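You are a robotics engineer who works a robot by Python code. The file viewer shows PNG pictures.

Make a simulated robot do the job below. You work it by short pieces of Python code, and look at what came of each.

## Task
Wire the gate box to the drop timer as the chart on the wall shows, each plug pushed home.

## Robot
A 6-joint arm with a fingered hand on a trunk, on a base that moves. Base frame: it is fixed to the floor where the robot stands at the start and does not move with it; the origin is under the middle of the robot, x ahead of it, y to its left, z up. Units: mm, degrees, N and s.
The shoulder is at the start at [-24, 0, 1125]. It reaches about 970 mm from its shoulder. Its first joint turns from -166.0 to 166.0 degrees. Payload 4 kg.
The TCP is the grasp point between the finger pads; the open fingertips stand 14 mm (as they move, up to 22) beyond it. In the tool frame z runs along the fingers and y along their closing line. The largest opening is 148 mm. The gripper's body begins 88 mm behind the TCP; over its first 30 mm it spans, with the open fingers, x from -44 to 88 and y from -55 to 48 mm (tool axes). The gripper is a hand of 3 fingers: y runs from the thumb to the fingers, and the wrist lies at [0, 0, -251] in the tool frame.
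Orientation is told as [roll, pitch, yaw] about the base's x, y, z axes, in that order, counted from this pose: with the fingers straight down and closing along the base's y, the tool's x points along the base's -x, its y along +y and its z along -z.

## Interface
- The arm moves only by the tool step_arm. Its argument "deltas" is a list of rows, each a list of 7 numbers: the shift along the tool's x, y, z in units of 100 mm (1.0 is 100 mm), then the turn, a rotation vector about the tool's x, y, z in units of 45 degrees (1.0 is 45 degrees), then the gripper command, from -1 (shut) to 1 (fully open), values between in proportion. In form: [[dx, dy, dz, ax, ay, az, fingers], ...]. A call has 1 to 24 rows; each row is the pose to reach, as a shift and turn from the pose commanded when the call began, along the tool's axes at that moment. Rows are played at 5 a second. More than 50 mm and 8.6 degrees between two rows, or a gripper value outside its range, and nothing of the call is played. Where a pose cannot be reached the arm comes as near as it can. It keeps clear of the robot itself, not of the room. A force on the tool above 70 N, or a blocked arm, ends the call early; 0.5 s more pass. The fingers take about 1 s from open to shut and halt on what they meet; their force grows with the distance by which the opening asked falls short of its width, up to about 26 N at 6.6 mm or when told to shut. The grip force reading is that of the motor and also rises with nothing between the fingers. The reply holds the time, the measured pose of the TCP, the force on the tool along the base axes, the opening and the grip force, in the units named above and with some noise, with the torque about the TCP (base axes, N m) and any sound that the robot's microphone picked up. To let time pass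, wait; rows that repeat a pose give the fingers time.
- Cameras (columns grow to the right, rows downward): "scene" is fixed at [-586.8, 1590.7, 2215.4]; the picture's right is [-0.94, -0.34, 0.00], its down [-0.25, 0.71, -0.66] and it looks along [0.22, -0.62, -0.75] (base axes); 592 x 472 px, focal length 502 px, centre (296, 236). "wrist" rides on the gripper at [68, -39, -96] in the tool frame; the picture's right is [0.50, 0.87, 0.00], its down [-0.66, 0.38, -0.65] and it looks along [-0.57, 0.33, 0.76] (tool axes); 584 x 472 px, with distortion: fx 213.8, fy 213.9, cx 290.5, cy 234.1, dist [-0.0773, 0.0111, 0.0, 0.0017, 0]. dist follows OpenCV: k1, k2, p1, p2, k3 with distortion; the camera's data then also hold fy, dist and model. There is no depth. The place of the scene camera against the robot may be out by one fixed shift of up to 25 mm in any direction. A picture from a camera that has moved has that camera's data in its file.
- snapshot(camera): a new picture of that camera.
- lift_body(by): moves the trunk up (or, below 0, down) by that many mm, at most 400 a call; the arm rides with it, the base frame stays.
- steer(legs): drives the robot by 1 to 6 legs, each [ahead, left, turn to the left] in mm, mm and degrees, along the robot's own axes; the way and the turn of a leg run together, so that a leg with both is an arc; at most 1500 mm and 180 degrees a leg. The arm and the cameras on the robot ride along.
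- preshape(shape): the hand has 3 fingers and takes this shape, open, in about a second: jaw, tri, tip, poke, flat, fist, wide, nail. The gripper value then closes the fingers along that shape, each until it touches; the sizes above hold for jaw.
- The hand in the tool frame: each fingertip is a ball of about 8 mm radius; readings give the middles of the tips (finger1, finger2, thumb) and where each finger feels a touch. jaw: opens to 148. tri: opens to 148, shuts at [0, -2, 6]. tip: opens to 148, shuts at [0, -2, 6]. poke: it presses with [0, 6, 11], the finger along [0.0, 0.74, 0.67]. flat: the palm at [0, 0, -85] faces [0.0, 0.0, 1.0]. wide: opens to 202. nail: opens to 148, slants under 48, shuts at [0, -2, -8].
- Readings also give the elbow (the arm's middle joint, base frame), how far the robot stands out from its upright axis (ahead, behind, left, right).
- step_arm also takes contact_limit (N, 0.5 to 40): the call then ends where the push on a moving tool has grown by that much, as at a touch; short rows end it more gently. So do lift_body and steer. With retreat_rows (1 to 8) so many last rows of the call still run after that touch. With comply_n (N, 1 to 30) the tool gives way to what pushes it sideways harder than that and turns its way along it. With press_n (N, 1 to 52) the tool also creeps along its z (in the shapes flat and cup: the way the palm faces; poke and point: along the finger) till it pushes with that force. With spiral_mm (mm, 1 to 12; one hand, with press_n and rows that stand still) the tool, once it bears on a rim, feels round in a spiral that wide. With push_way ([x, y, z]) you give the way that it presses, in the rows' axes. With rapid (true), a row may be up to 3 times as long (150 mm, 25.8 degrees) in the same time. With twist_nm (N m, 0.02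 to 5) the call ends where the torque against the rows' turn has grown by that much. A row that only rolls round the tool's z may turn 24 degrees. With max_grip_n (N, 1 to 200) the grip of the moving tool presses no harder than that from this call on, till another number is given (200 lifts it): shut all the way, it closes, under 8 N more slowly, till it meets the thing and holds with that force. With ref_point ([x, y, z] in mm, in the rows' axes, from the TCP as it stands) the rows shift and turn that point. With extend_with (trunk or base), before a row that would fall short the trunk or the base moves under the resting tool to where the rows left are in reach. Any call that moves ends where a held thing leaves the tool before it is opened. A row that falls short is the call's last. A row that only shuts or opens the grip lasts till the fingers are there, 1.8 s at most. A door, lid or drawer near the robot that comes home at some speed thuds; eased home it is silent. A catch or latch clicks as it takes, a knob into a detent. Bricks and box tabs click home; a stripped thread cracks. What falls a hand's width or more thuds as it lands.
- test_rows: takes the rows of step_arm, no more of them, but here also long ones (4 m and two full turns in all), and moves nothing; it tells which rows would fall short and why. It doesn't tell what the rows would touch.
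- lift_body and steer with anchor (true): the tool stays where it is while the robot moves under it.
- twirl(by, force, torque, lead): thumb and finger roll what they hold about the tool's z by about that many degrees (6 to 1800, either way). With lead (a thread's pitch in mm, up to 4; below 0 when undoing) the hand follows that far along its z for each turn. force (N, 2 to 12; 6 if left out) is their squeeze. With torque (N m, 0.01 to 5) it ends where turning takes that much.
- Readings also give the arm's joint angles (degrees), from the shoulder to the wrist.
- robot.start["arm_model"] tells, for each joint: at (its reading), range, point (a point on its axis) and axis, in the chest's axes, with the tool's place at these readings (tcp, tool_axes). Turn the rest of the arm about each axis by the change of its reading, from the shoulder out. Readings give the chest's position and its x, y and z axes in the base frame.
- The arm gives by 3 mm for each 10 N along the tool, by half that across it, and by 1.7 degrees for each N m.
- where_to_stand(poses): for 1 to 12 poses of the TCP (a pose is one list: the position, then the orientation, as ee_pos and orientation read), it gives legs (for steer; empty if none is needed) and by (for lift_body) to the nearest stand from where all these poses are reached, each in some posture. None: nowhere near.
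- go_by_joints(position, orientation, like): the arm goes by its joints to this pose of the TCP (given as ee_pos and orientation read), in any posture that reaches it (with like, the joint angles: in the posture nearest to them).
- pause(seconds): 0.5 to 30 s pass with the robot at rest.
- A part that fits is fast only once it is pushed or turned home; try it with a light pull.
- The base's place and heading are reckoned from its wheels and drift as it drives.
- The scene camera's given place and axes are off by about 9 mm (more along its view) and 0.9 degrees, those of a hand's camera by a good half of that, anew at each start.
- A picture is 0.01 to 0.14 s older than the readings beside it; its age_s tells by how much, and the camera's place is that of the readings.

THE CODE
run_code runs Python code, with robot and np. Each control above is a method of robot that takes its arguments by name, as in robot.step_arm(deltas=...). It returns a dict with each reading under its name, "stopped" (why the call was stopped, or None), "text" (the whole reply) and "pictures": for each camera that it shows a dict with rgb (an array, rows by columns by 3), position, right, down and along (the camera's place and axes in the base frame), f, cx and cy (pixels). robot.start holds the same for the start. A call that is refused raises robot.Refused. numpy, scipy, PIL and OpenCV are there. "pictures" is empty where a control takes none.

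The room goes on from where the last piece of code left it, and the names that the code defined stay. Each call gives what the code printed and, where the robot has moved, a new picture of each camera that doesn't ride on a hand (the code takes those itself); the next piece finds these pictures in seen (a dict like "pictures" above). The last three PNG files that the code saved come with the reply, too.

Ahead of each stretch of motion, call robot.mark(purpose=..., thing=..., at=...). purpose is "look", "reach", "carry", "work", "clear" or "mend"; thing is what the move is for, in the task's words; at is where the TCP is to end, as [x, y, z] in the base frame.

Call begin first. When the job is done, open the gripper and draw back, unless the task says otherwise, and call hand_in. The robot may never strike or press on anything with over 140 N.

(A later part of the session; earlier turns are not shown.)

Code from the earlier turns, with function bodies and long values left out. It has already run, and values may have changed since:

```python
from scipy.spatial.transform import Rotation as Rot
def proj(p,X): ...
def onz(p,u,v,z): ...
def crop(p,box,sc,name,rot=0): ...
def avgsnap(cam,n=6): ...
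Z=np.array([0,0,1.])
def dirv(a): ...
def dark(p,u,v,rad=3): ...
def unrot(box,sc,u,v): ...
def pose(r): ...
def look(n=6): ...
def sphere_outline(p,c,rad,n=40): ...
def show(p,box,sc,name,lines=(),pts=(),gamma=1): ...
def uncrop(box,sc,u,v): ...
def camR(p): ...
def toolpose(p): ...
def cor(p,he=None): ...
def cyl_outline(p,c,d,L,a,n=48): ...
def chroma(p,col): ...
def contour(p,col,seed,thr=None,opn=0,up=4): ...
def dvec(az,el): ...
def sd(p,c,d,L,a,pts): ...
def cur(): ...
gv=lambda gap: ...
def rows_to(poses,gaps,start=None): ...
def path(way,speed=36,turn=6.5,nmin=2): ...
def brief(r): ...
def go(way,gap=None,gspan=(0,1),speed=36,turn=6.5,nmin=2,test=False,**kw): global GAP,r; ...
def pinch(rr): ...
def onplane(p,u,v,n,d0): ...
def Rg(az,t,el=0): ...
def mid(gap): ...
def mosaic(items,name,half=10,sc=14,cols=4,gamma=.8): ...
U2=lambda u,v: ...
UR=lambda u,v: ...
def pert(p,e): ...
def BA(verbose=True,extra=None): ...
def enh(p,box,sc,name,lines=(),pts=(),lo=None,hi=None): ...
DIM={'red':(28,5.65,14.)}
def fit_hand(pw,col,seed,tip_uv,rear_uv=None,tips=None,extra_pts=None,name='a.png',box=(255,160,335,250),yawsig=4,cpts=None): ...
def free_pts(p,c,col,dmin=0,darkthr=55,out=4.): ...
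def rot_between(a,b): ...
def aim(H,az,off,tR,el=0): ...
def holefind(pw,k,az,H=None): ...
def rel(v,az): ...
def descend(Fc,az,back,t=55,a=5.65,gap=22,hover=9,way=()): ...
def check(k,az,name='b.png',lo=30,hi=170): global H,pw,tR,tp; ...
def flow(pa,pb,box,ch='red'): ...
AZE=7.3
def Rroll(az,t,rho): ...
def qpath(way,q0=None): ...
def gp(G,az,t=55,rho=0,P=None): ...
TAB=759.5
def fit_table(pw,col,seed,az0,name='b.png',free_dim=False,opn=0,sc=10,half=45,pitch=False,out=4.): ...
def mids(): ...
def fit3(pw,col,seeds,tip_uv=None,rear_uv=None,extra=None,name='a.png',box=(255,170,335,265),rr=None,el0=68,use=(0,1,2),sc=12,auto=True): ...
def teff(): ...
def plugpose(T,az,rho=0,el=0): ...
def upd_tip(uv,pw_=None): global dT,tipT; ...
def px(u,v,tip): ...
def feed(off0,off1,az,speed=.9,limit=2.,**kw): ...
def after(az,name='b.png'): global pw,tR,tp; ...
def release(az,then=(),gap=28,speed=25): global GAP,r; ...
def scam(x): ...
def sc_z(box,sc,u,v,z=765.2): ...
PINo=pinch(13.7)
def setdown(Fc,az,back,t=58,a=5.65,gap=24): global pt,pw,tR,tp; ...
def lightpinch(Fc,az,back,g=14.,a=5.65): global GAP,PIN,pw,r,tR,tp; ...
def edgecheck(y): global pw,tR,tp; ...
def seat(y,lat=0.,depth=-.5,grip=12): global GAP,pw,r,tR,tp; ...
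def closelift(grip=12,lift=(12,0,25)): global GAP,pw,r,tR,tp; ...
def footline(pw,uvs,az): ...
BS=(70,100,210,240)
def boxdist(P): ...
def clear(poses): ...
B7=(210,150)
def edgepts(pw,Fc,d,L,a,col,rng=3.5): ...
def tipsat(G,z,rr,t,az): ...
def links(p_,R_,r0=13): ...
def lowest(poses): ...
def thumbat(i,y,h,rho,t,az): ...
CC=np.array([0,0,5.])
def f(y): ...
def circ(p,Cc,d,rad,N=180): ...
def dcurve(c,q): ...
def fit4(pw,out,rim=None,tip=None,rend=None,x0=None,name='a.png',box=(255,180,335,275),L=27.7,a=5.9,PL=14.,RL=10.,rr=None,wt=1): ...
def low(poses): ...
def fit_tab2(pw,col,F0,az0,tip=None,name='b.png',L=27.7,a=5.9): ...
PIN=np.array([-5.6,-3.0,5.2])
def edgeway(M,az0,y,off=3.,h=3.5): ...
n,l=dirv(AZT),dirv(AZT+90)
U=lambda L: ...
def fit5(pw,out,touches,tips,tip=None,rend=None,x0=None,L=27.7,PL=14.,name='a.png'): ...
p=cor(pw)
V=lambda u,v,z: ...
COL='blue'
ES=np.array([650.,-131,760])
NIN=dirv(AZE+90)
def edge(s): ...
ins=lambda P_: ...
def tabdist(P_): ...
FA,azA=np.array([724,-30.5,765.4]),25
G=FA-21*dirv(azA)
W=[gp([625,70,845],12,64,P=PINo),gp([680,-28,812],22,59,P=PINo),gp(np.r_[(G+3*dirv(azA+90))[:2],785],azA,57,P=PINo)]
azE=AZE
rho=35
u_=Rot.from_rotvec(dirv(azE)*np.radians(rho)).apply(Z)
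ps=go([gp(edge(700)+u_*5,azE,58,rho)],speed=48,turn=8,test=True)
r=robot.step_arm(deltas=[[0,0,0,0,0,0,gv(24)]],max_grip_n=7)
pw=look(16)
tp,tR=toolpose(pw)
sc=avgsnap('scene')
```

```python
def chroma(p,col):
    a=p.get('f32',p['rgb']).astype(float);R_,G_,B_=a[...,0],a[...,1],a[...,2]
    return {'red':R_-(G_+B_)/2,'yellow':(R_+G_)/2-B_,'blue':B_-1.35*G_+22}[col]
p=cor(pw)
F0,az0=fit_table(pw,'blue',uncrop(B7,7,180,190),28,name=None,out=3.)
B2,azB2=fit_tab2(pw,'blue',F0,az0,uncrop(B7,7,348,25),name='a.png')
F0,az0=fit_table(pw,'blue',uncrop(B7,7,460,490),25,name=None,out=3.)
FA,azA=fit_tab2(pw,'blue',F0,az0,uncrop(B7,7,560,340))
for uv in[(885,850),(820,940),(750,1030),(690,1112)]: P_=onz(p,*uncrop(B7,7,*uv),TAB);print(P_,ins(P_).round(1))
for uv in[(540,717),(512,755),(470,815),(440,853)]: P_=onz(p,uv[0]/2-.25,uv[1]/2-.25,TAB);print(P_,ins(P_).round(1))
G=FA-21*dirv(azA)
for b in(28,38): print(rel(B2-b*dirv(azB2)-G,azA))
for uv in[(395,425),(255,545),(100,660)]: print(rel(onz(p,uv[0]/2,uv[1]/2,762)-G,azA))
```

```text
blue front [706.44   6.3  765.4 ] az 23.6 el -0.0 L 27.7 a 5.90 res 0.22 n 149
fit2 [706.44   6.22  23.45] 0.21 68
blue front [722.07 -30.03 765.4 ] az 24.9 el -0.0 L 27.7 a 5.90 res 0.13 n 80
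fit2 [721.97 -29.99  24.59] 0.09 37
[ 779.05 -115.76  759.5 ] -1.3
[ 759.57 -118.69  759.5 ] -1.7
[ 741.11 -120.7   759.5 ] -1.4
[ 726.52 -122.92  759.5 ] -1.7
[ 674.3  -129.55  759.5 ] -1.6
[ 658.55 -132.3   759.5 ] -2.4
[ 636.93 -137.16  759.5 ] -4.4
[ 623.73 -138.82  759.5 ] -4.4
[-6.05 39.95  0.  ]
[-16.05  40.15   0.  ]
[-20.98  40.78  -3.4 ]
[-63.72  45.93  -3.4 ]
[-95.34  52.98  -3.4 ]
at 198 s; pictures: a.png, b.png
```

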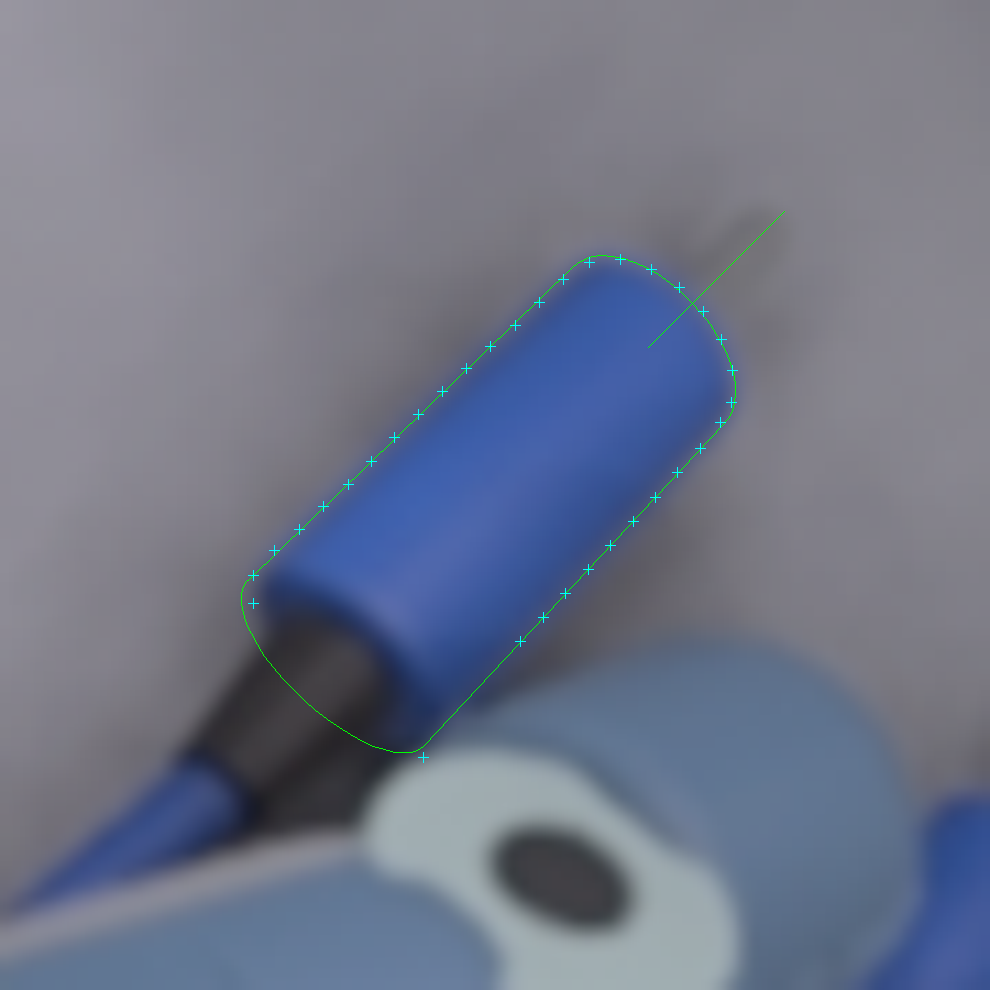

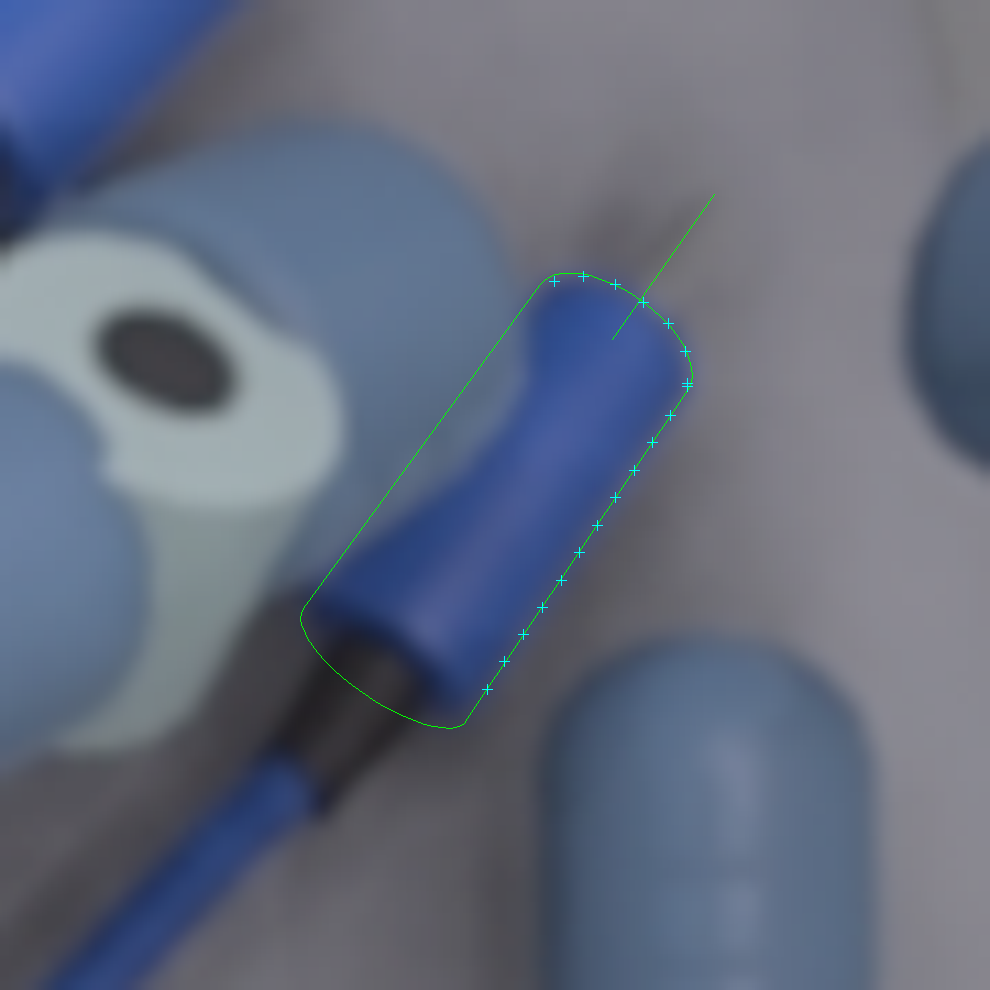

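```python
ES=ES-1.6*NIN
robot.mark(purpose='reach',thing='blue lead plug',at=list(FA-21*dirv(azA)+[0,0,10]))
setdown(FA-1.2*dirv(azA+90),azA,21,t=57,a=5.65)
F0,az0=fit_table(pw,'blue',proj(cor(pw),FA-10*dirv(azA))[0],azA,name=None,out=3.)
FA,azA=fit_tab2(pw,'blue',F0,az0);show(pw,(210,150,370,310),7,'a.png',gamma=.7)
```

```text
time: 199.8 | ee_pos: [701.4, -42.1, 780.1] | orientation: [37.8, 46.4, -108.5] | contact_force: [1.7, -0.1, 0.7] | moment: [-0.02, 0.0, 0.03] | finger_gap: 24.5 | finger_force: 0.1 | fingertips: [[18.1, 10.3, 6.2], [-17.5, 9.4, 5.7], [0.0, -18.5, 5.9]] | touch: [-, -, [-5.7, -20.5, 14.9]] | joint angles: [47.6, 72.1, 0.0, 66.1, -87.7, -52.4, 105.1] | joints allow a turn about the tool's z of: [60.0, -270.0] | stopped in row 6: the force on the tool changed by as much as was asked; the commanded pose now lies on the row's line, as far along as the tool got
off [-2.64 -0.71  0.67] [792.1, 766.3, 767.0]
blue front [718.66 -31.01 765.4 ] az 24.9 el -0.0 L 27.7 a 5.90 res 0.22 n 95
fit2 [718.76 -31.18  23.49] 0.17 45
at 200 s; pictures: scene, b.png, a.png
```

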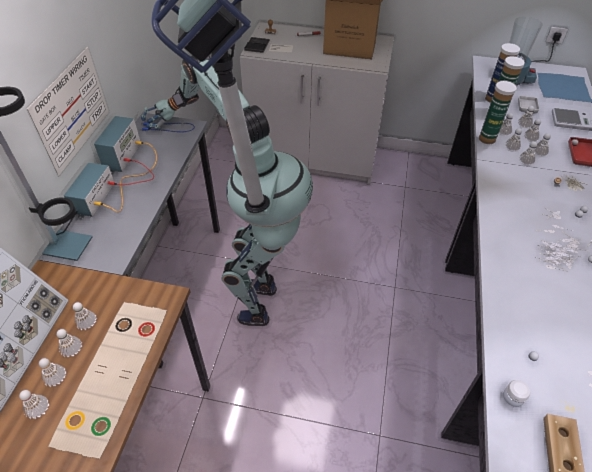

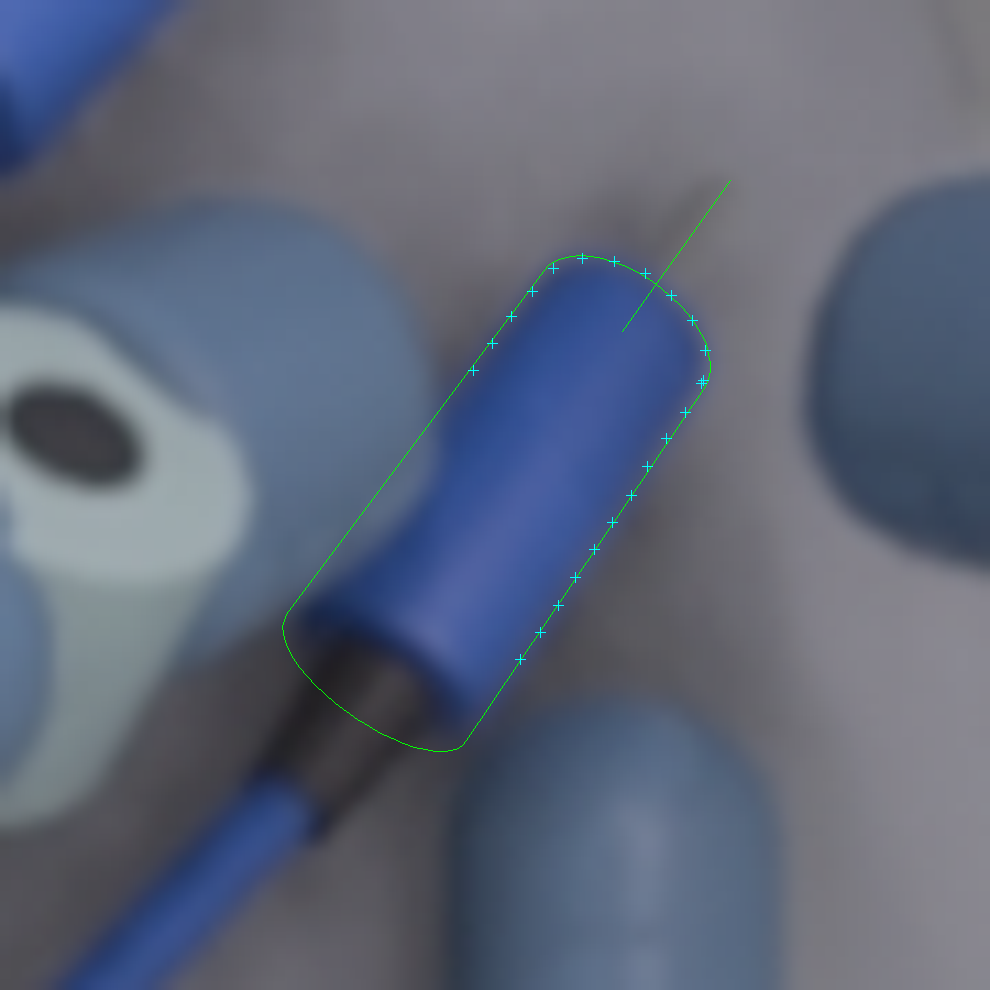

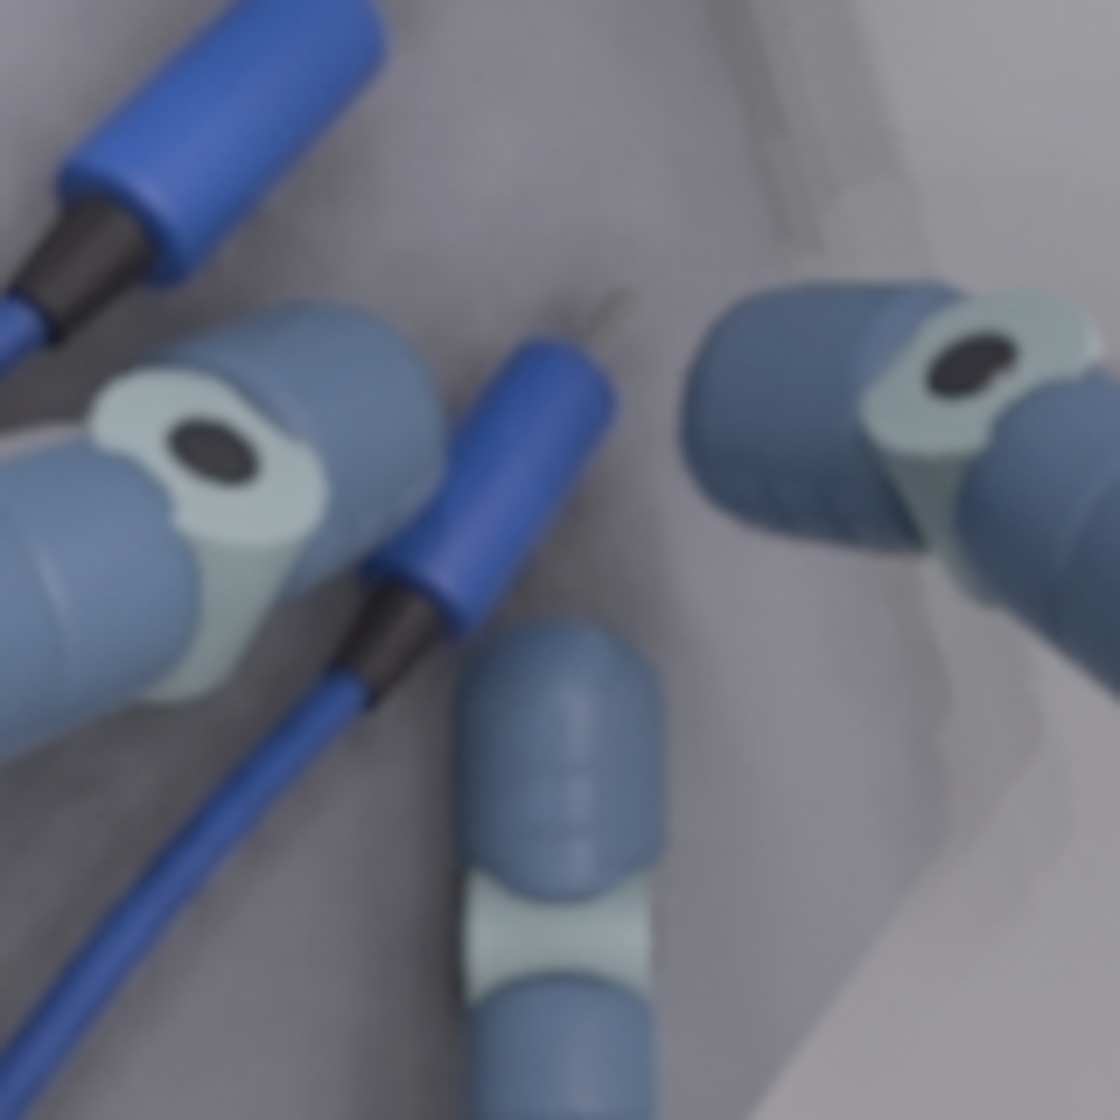

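```python
lightpinch(FA+.5*dirv(azA)-.7*dirv(azA+90),24.5,21,g=14.1)
show(pw,(210,150,370,310),7,'a.png',gamma=.7);print(PIN)
```

```text
time: 203.0 | ee_pos: [700.6, -40.9, 777.3] | orientation: [38.0, 46.3, -108.3] | contact_force: [-0.3, 0.5, 4.6] | mean force: [-0.32, 0.61, 4.2] | moment: [0.05, 0.03, -0.01] | finger_gap: 14.6 | finger_force: 3.9 | fingertips: [[10.2, 5.6, 3.3], [-12.4, 8.5, 5.0], [-0.4, -12.6, 4.2]] | touch: [-, [-10.4, 3.5, 5.7], [-4.3, -9.9, 9.1]] | joint angles: [47.5, 72.7, 0.0, 65.8, -87.4, -52.4, 104.7] | joints allow a turn about the tool's z of: [60.0, -270.0]
[array([708.4, -36.4, 782.9]), array([706.5, -52.5, 766.9]), array([695.7, -30.8, 767. ])]
[-6.4  -2.05  4.6 ]
at 203 s; pictures: scene, a.png
```

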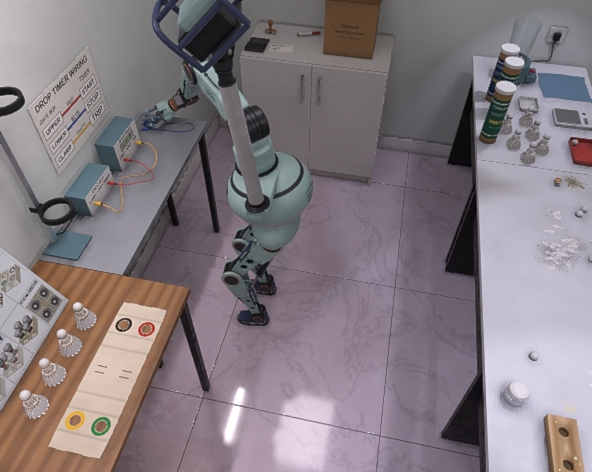

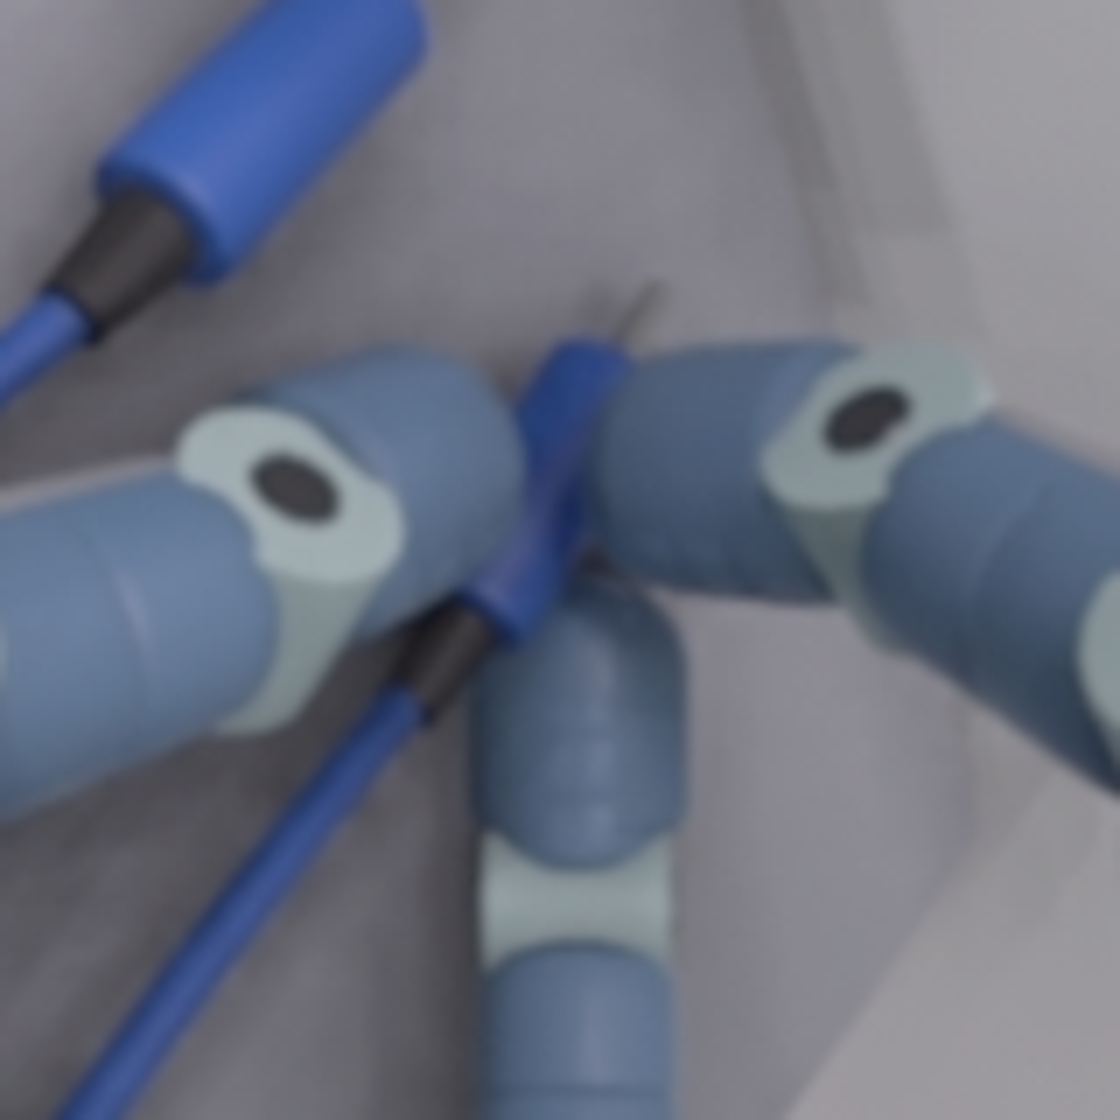

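```python
PIN=np.array([-5.8,-3.0,5.2]);a=5.65;yE=706
tp,tR=cur();M=tp+tR@PIN;print(M)
def edgeway(M,az0,y,off=3.,h=4.5,t0=58):
    s=np.sign(rho);z=M[2]+off+h;e=edge(y);e[2]=z
    return [gp([M[0],M[1],z-1],az0,t0),gp(e+10*NIN,az0+.85*(azE-az0),58,4*s),gp(e+.5*Z,azE,58,20*s),gp(edge(y)+u_*11.5+2*s*np.cross(u_,dirv(azE))+off*Z,azE,58,rho)]
W=edgeway(M,24.5,yE,t0=57)
ps=go(W,speed=9,turn=6,test=True)
print([tabdist(links(p_-3*Z,R_)).min().round(1) for p_,R_ in ps])
robot.mark(purpose='carry',thing='blue lead plug to the bench edge for a firm grip',at=list(W[-1][0]))
go(W,speed=9,turn=6)
edgecheck(yE)
```

```text
[701.12 -40.44 766.65]
17 every row is in reach
fingertips at the last pose, as now bent (base frame): [[715.0, -138.0, 785.0], [709.0, -142.0, 766.0], [706.0, -123.0, 779.0]]
[np.float64(9.2), np.float64(10.9), np.float64(11.0), np.float64(11.1), np.float64(11.2), np.float64(11.2), np.float64(11.2), np.float64(11.1), np.float64(11.1), np.float64(11.0), np.float64(11.0), np.float64(11.5), np.float64(12.6), np.float64(13.7), np.float64(14.5), np.float64(14.8), np.float64(14.8)]
time: 206.7 | ee_pos: [705.4, -127.9, 780.2] | orientation: [10.4, 59.3, -148.4] | contact_force: [-0.2, -0.2, 0.0] | moment: [-0.01, 0.0, 0.0] | finger_gap: 13.2 | finger_force: 0.0 | fingertips: [[13.2, 8.4, 6.0], [-12.9, 6.7, 5.8], [0.2, -15.1, 6.0]] | joint angles: [52.9, 81.1, 0.0, 47.8, -92.3, -55.0, 140.0] | joints allow a turn about the tool's z of: [30.0, -310.0] | stopped in row 16: the held thing left the tool; the commanded pose is now the measured one
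mid-ridge along u 8.7 lateral(left) 7.3
at 207 s; pictures: scene, a.png
```

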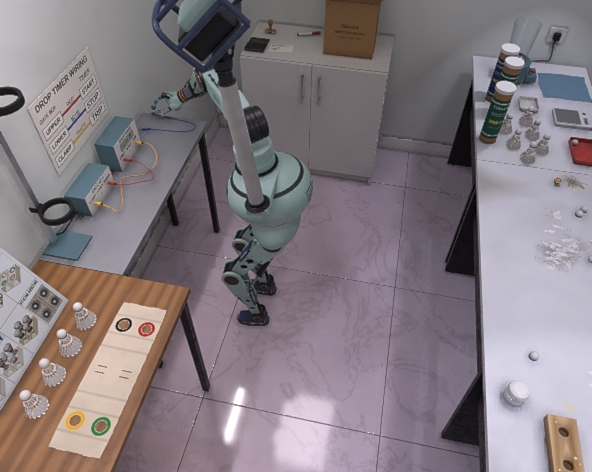

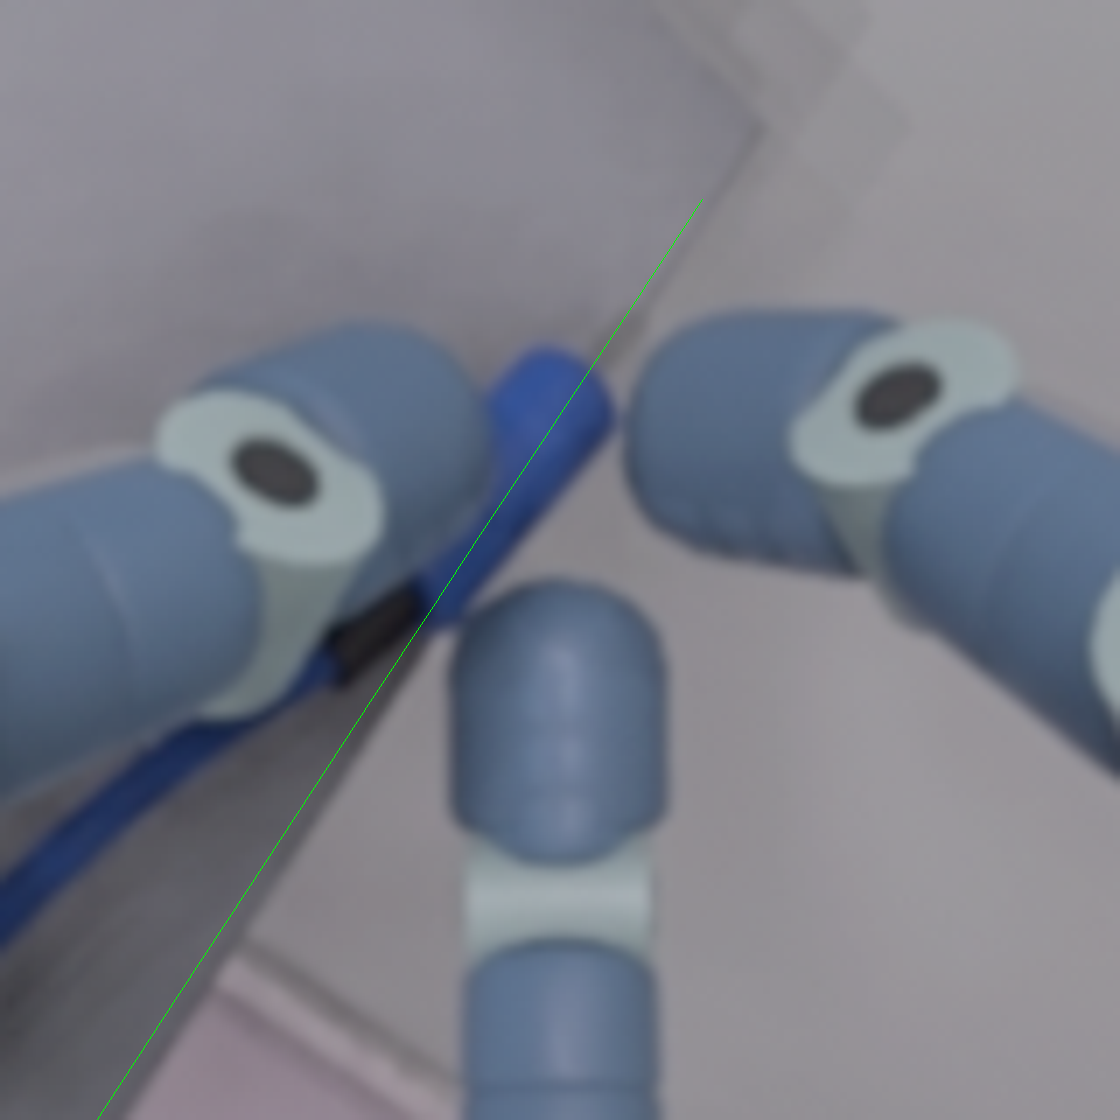

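```python
pw=look(16);p=cor(pw);tp,tR=toolpose(pw)
F0,az0=fit_table(pw,'blue',uncrop(B7,7,545,420),3,name=None,out=3.)
FA,azA=fit_tab2(pw,'blue',F0,az0)
eo=[]
for uv in[(765,132),(700,228),(420,650),(330,792),(230,950),(135,1105)]: P_=onz(p,*uncrop(B7,7,*uv),TAB);eo.append(ins(P_));print(P_,ins(P_).round(1))
for b in(0,14,21,28): print(b,FA-b*dirv(azA),(ins(FA-b*dirv(azA))-np.mean(eo[2:4])).round(1))
print([(tp+tR@np.array(t_)).round(1) for t_ in r['fingertips']],ins(np.array([(tp+tR@np.array(t_)) for t_ in r['fingertips']])))
sc=avgsnap('scene');crop(sc,(120,70,220,170),9,'c.png')
```

```text
blue front [ 729.89 -120.2   765.4 ] az -0.2 el -0.0 L 27.7 a 5.90 res 0.21 n 76
fit2 [ 730.01 -120.37    0.42] 0.21 34
[ 781.13 -117.72  759.5 ] -1.9
[ 763.29 -119.8   759.5 ] -1.7
[ 702.86 -127.18  759.5 ] -1.3
[ 687.16 -129.38  759.5 ] -1.5
[ 671.38 -131.57  759.5 ] -1.7
[ 657.44 -133.7   759.5 ] -2.0
0 [ 730.01 -120.37  765.4 ] 3.4
14 [ 716.01 -120.48  765.4 ] 5.1
21 [ 709.01 -120.53  765.4 ] 5.9
28 [ 702.01 -120.58  765.4 ] 6.8
[array([ 720.9, -130.5,  789.2]), array([ 708.8, -136. ,  766.7]), array([ 706.2, -112.4,  775.9])] [ -6.92 -10.84  12.87]
at 207 s; pictures: b.png, c.png
```

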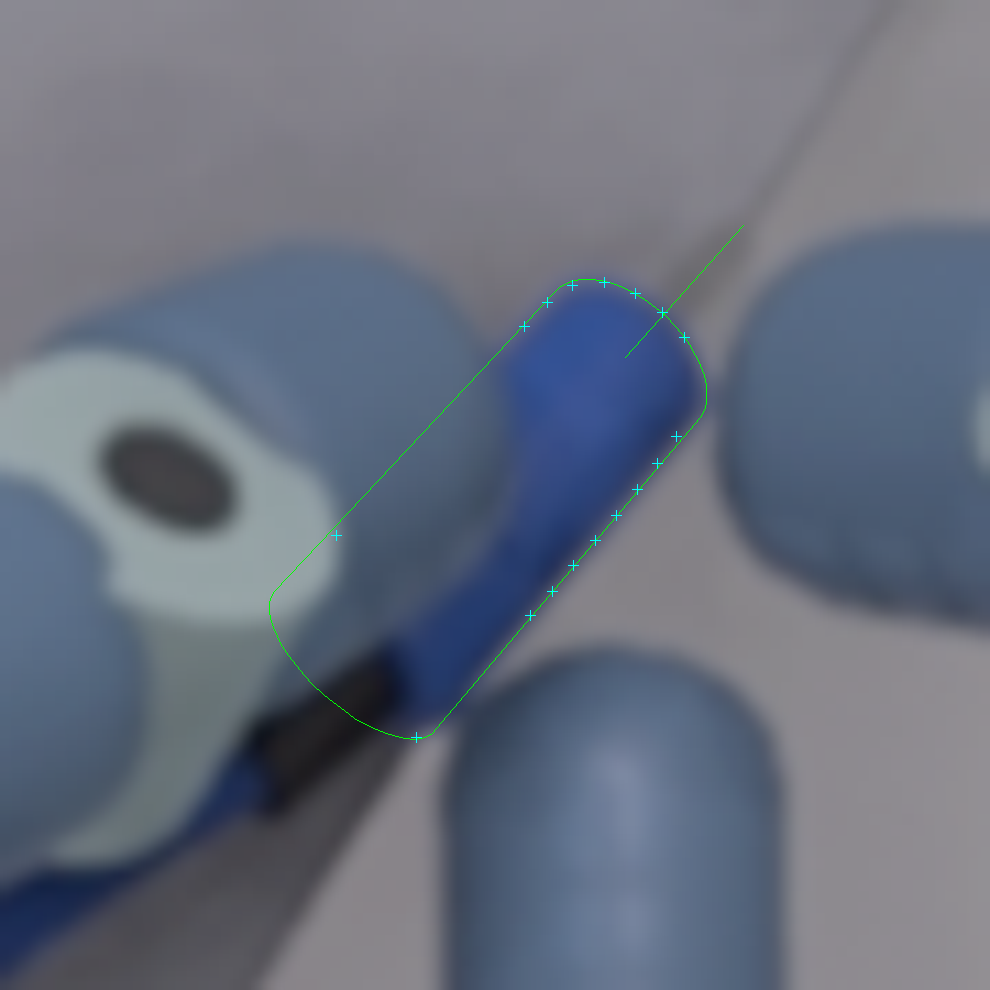

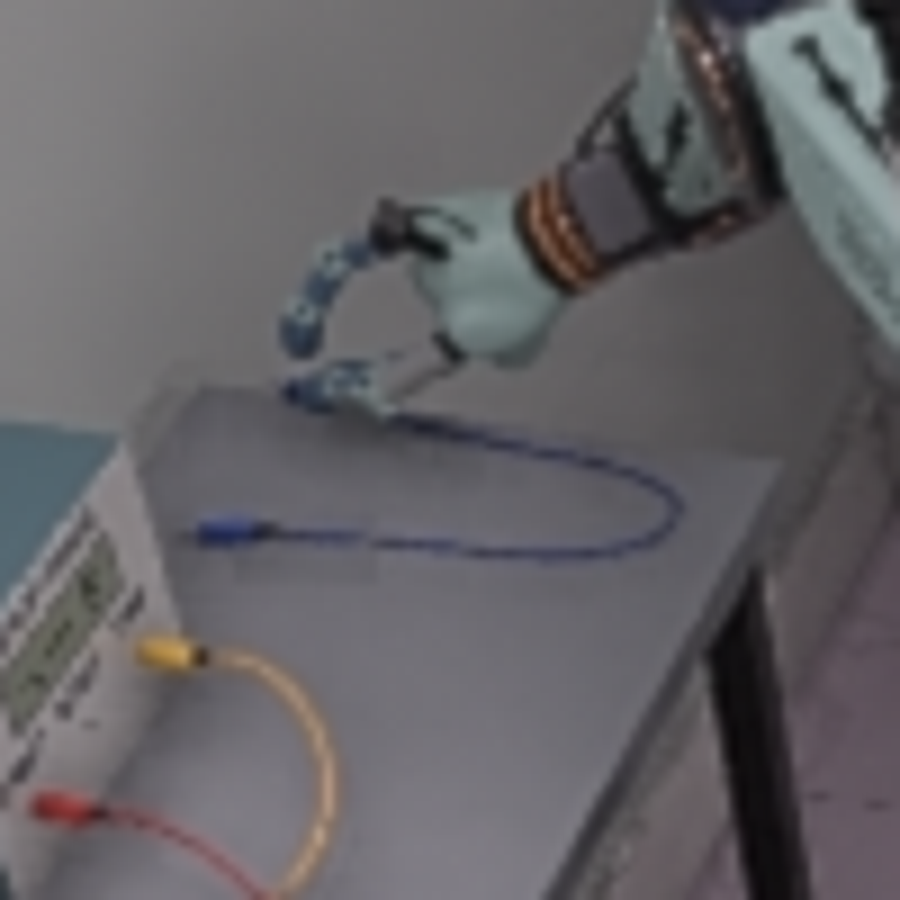

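```python
ES=ES-1.4*NIN
Pb=FA-20*dirv(azA);C=Pb-(ins(Pb)+2.8)*NIN;C[2]=765.9
Wc=gp(C,3,58,36,P=CC)
for r0 in(20,11.5): Lk=links(*Wc,r0);print(ins(Lk).round(1),(Lk[:,2]-TAB).round(1))
tp,tR=cur()
W=[gp(C+3*NIN+7*Z,5,58,28,P=CC),Wc]
ps=go(W,speed=3,turn=4,test=True,gap=24,gspan=(0,.25))
for p_,R_ in ps: Lk=links(p_,R_,20);print(ins(Lk[[0,3]]).round(1),(Lk[[0,3],2]-TAB).round(1))
```

```text
[-11.4 -22.  -36.4  16.5  28.3  34.9] [-10.6 -17.8 -16.9   9.7  18.8  35. ]
[ -7.7 -18.3 -34.2   8.3  20.1  30. ] [ -3.4 -10.6 -12.6   8.3  17.4  34.2]
6 every row is in reach
fingertips at the last pose, as now bent (base frame): [[719.0, -137.0, 777.0], [707.0, -136.0, 754.0], [706.0, -115.0, 770.0]]
[-12.9  19.1] [ 2.7 15.8]
[-11.6  19.6] [-0.3 14.8]
[-10.6  19.6] [-3.3 13.5]
[-10.5  18.9] [-6.2 12. ]
[-11.   17.4] [-9.2 10.5]
[-11.4  16.5] [-10.6   9.7]
at 207 s; pictures: scene
```

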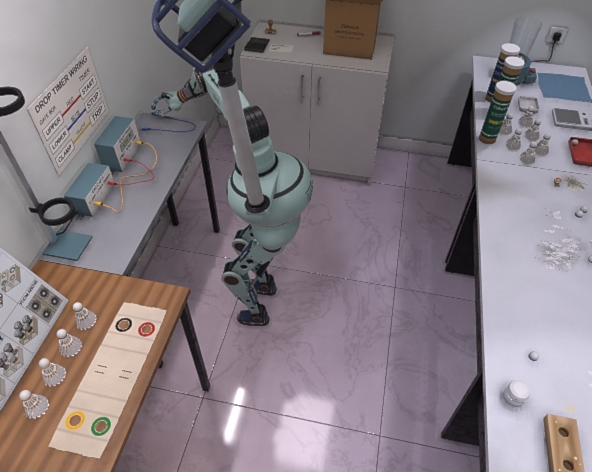

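```python
robot.mark(purpose='mend',thing='take the blue plug at the bench edge',at=list(Wc[0]))
go(W,speed=3,turn=4,gap=24,gspan=(0,.25),contact_limit=3)
def cagecheck(seed_uv=None):
    global pw,tp,tR,p,FA,azA
    pw=look(16);p=cor(pw);tp,tR=toolpose(pw)
    F0,az0=fit_table(pw,COL,uncrop(B7,7,520,490) if seed_uv is None else seed_uv,azA,name=None,out=3.)
    FA,azA=fit_tab2(pw,COL,F0,az0,name=None)
    for b in(0,14,21,28): print(b,ins(FA-b*dirv(azA)).round(1),'tool',tR.T@(FA-b*dirv(azA)-tp))
    print('centre',ins(tp+tR@CC).round(1),(tp+tR@CC)[2].round(1),'b of centre',((FA-(tp+tR@CC))@dirv(azA)).round(1))
    show(pw,(210,150,370,310),7,'a.png',[proj(p,np.array([edge(v) for v in np.arange(yE-60,yE+61,10)])),cyl_outline(p,FA-13.85*dirv(azA),dirv(azA),27.7,5.9)[0]],gamma=.7)
cagecheck()
```

```text
time: 208.5 | ee_pos: [704.5, -131.8, 770.4] | orientation: [-20.9, 62.6, -180.0] | contact_force: [0.8, 1.0, -1.2] | moment: [0.01, -0.01, -0.03] | finger_gap: 23.1 | finger_force: 0.0 | fingertips: [[17.1, 10.8, 6.8], [-17.3, 10.1, 6.7], [-1.1, -19.5, 6.4]] | joint angles: [54.1, 89.3, 0.0, 34.8, -93.3, -61.4, 159.0] | joints allow a turn about the tool's z of: [10.0, -330.0]
blue front [ 730.35 -122.81  765.4 ] az -0.2 el -0.0 L 27.7 a 5.90 res 0.12 n 133
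fit2 [ 730.33 -122.95   -0.09] 0.07 52
0 0.8 tool [ 6.87  0.31 24.92]
14 2.6 tool [ 0.42 -4.18 13.33]
21 3.5 tool [-2.8  -6.42  7.54]
28 4.4 tool [-6.02 -8.66  1.74]
centre -3.5 767.9 b of centre 19.8
at 209 s; pictures: scene, a.png
```

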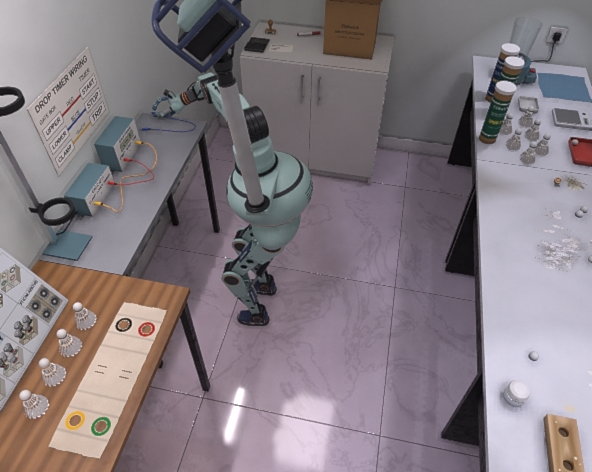

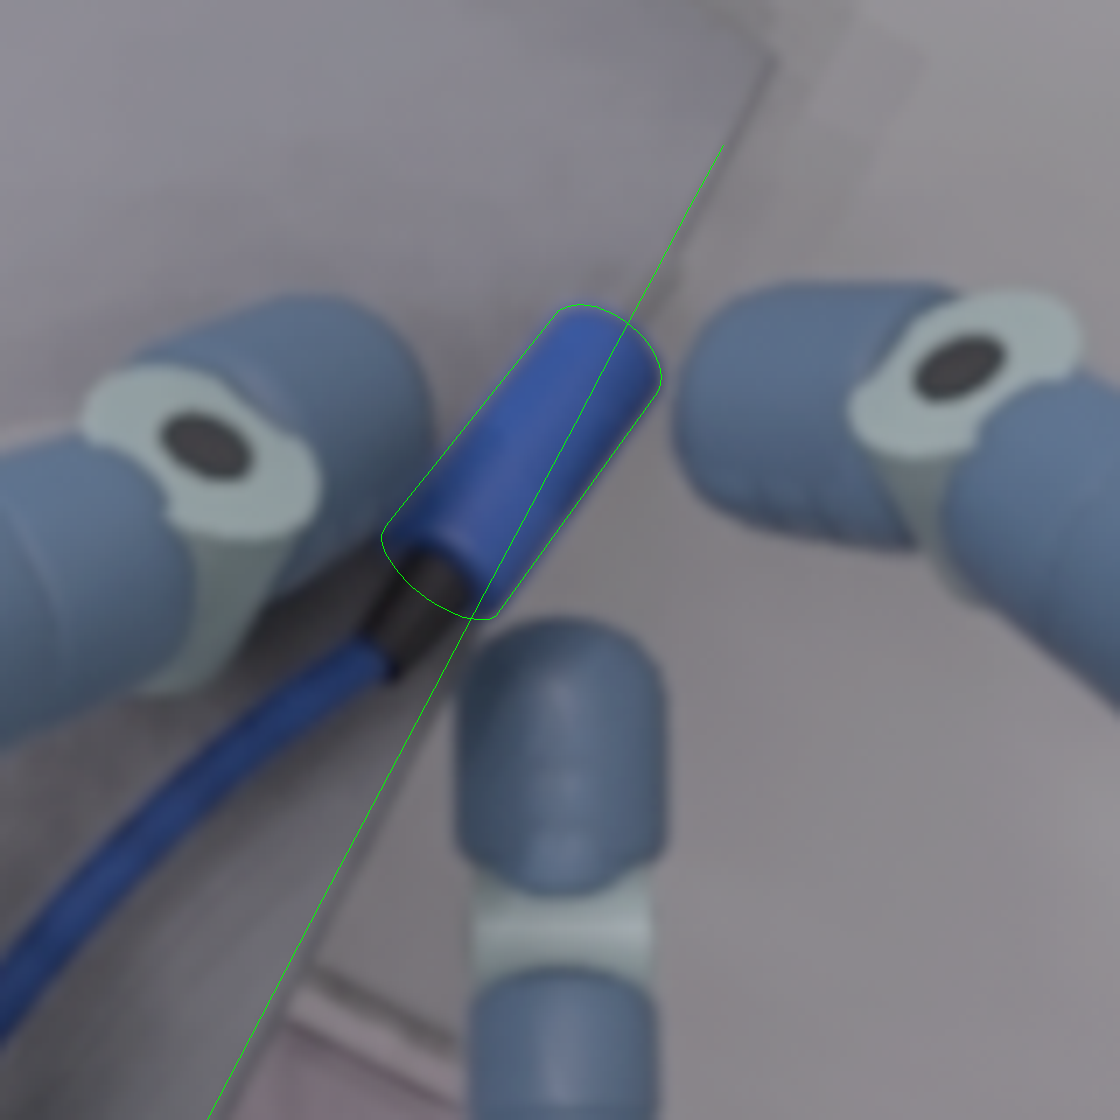

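```python
r=robot.step_arm(deltas=[[0,0,0,0,0,0,-1]]*2,max_grip_n=7);GAP=0;brief(r)
pw=look(12);tp,tR=toolpose(pw);show(pw,(210,150,370,310),7,'a.png',gamma=.7)
```

```text
time: 209.8 | ee_pos: [704.8, -131.8, 770.5] | orientation: [-20.8, 62.8, -179.8] | contact_force: [0.3, 0.4, 1.3] | mean force: [-0.13, -0.14, 0.49] | moment: [0.0, -0.03, -0.05] | finger_gap: 9.3 | finger_force: 6.9 | fingertips: [[9.7, 6.0, 5.2], [-9.8, 7.1, 6.7], [0.0, -14.0, 5.7]] | touch: [[6.6, 4.6, 10.1], [-5.6, 3.4, 4.5], [-0.8, -7.3, 4.9]] | joint angles: [54.1, 89.3, 0.0, 34.9, -93.2, -61.4, 158.8] | joints allow a turn about the tool's z of: [10.0, -330.0]
at 210 s; pictures: scene, a.png
```

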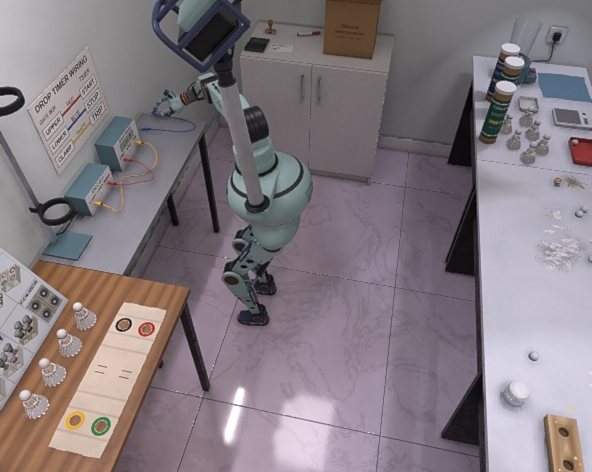

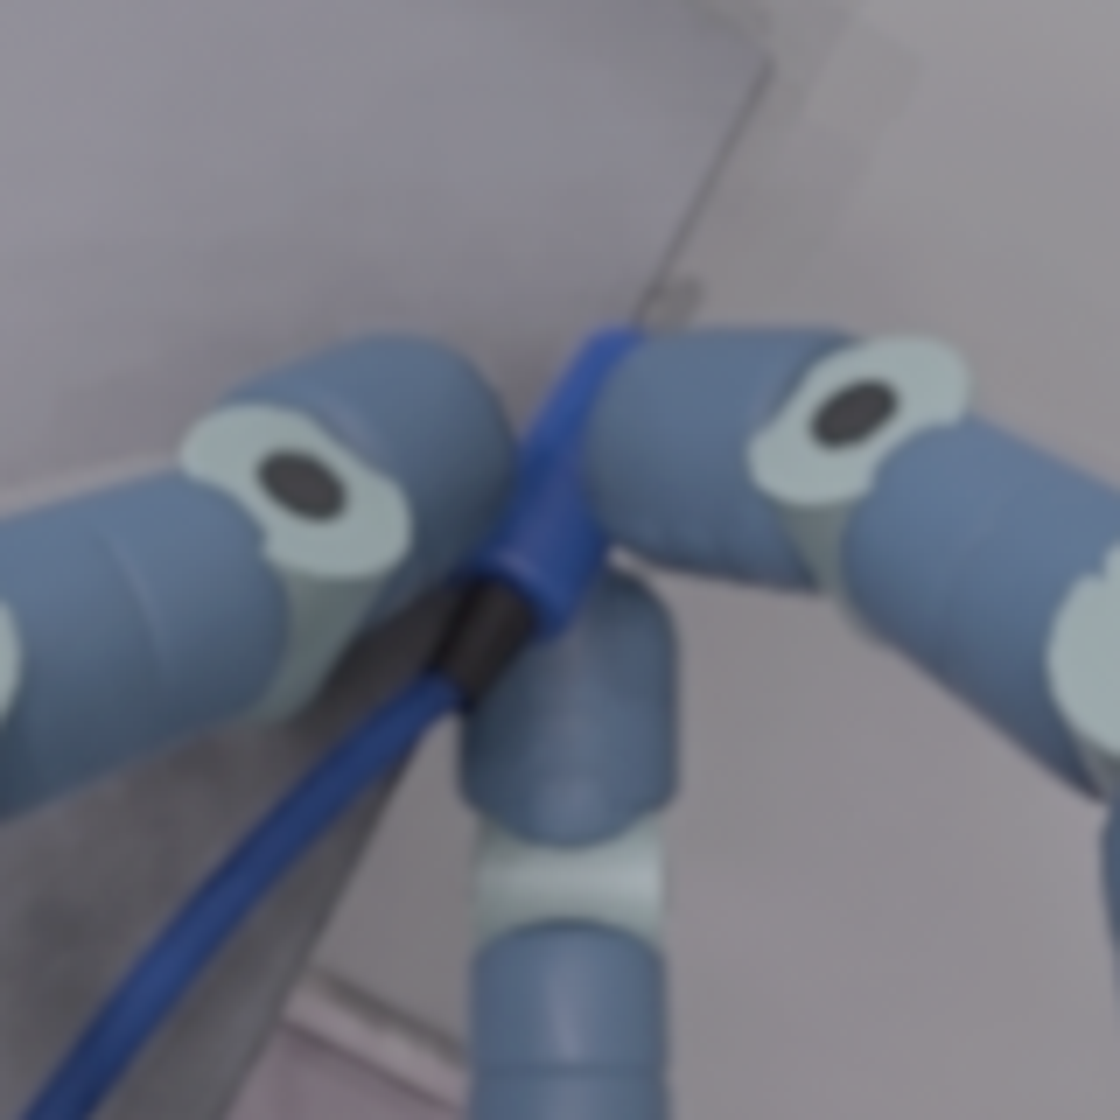

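```python
r=robot.step_arm(deltas=[[0,0,0,0,0,0,-1]]*2,max_grip_n=12);brief(r)
tp,tR=cur();e=tp+16*NIN-12*dirv(AZE)+28*Z
robot.mark(purpose='carry',thing='blue lead plug to STOP',at=list(e))
go([(tp+8*u_,tR),(e,tR)],speed=9)
pw=look(20);tp,tR=toolpose(pw);enh(pw,(262,184,318,258),16,'b.png',lo=20,hi=170)
```

```text
time: 210.4 | ee_pos: [704.9, -131.9, 770.7] | orientation: [-20.8, 62.8, -179.8] | contact_force: [1.6, -0.2, 2.0] | mean force: [0.39, -0.57, 0.74] | moment: [0.04, -0.06, -0.01] | finger_gap: 9.7 | finger_force: 11.9 | fingertips: [[9.5, 5.0, 5.8], [-8.8, 7.0, 5.1], [-0.2, -12.1, 5.9]] | touch: [[6.4, 3.6, 9.7], [-5.5, 2.9, 5.2], [-0.8, -7.1, 5.2]] | joint angles: [54.1, 89.3, 0.0, 34.9, -93.1, -61.4, 158.8] | joints allow a turn about the tool's z of: [10.0, -330.0]
time: 212.0 | ee_pos: [692.4, -116.1, 797.6] | orientation: [-21.7, 62.7, 179.2] | contact_force: [0.3, -0.2, 0.2] | moment: [-0.01, -0.01, -0.01] | finger_gap: 10.2 | finger_force: 8.4 | fingertips: [[8.8, 5.4, 5.5], [-11.3, 6.4, 6.2], [-0.1, -13.1, 5.5]] | touch: [[5.2, 2.2, 8.1], [-7.9, 2.2, 5.0], [-1.1, -8.2, 5.4]] | joint angles: [54.2, 79.9, 0.0, 51.2, -89.4, -61.5, 151.2] | joints allow a turn about the tool's z of: [20.0, -320.0]
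at 212 s; pictures: scene, b.png
```

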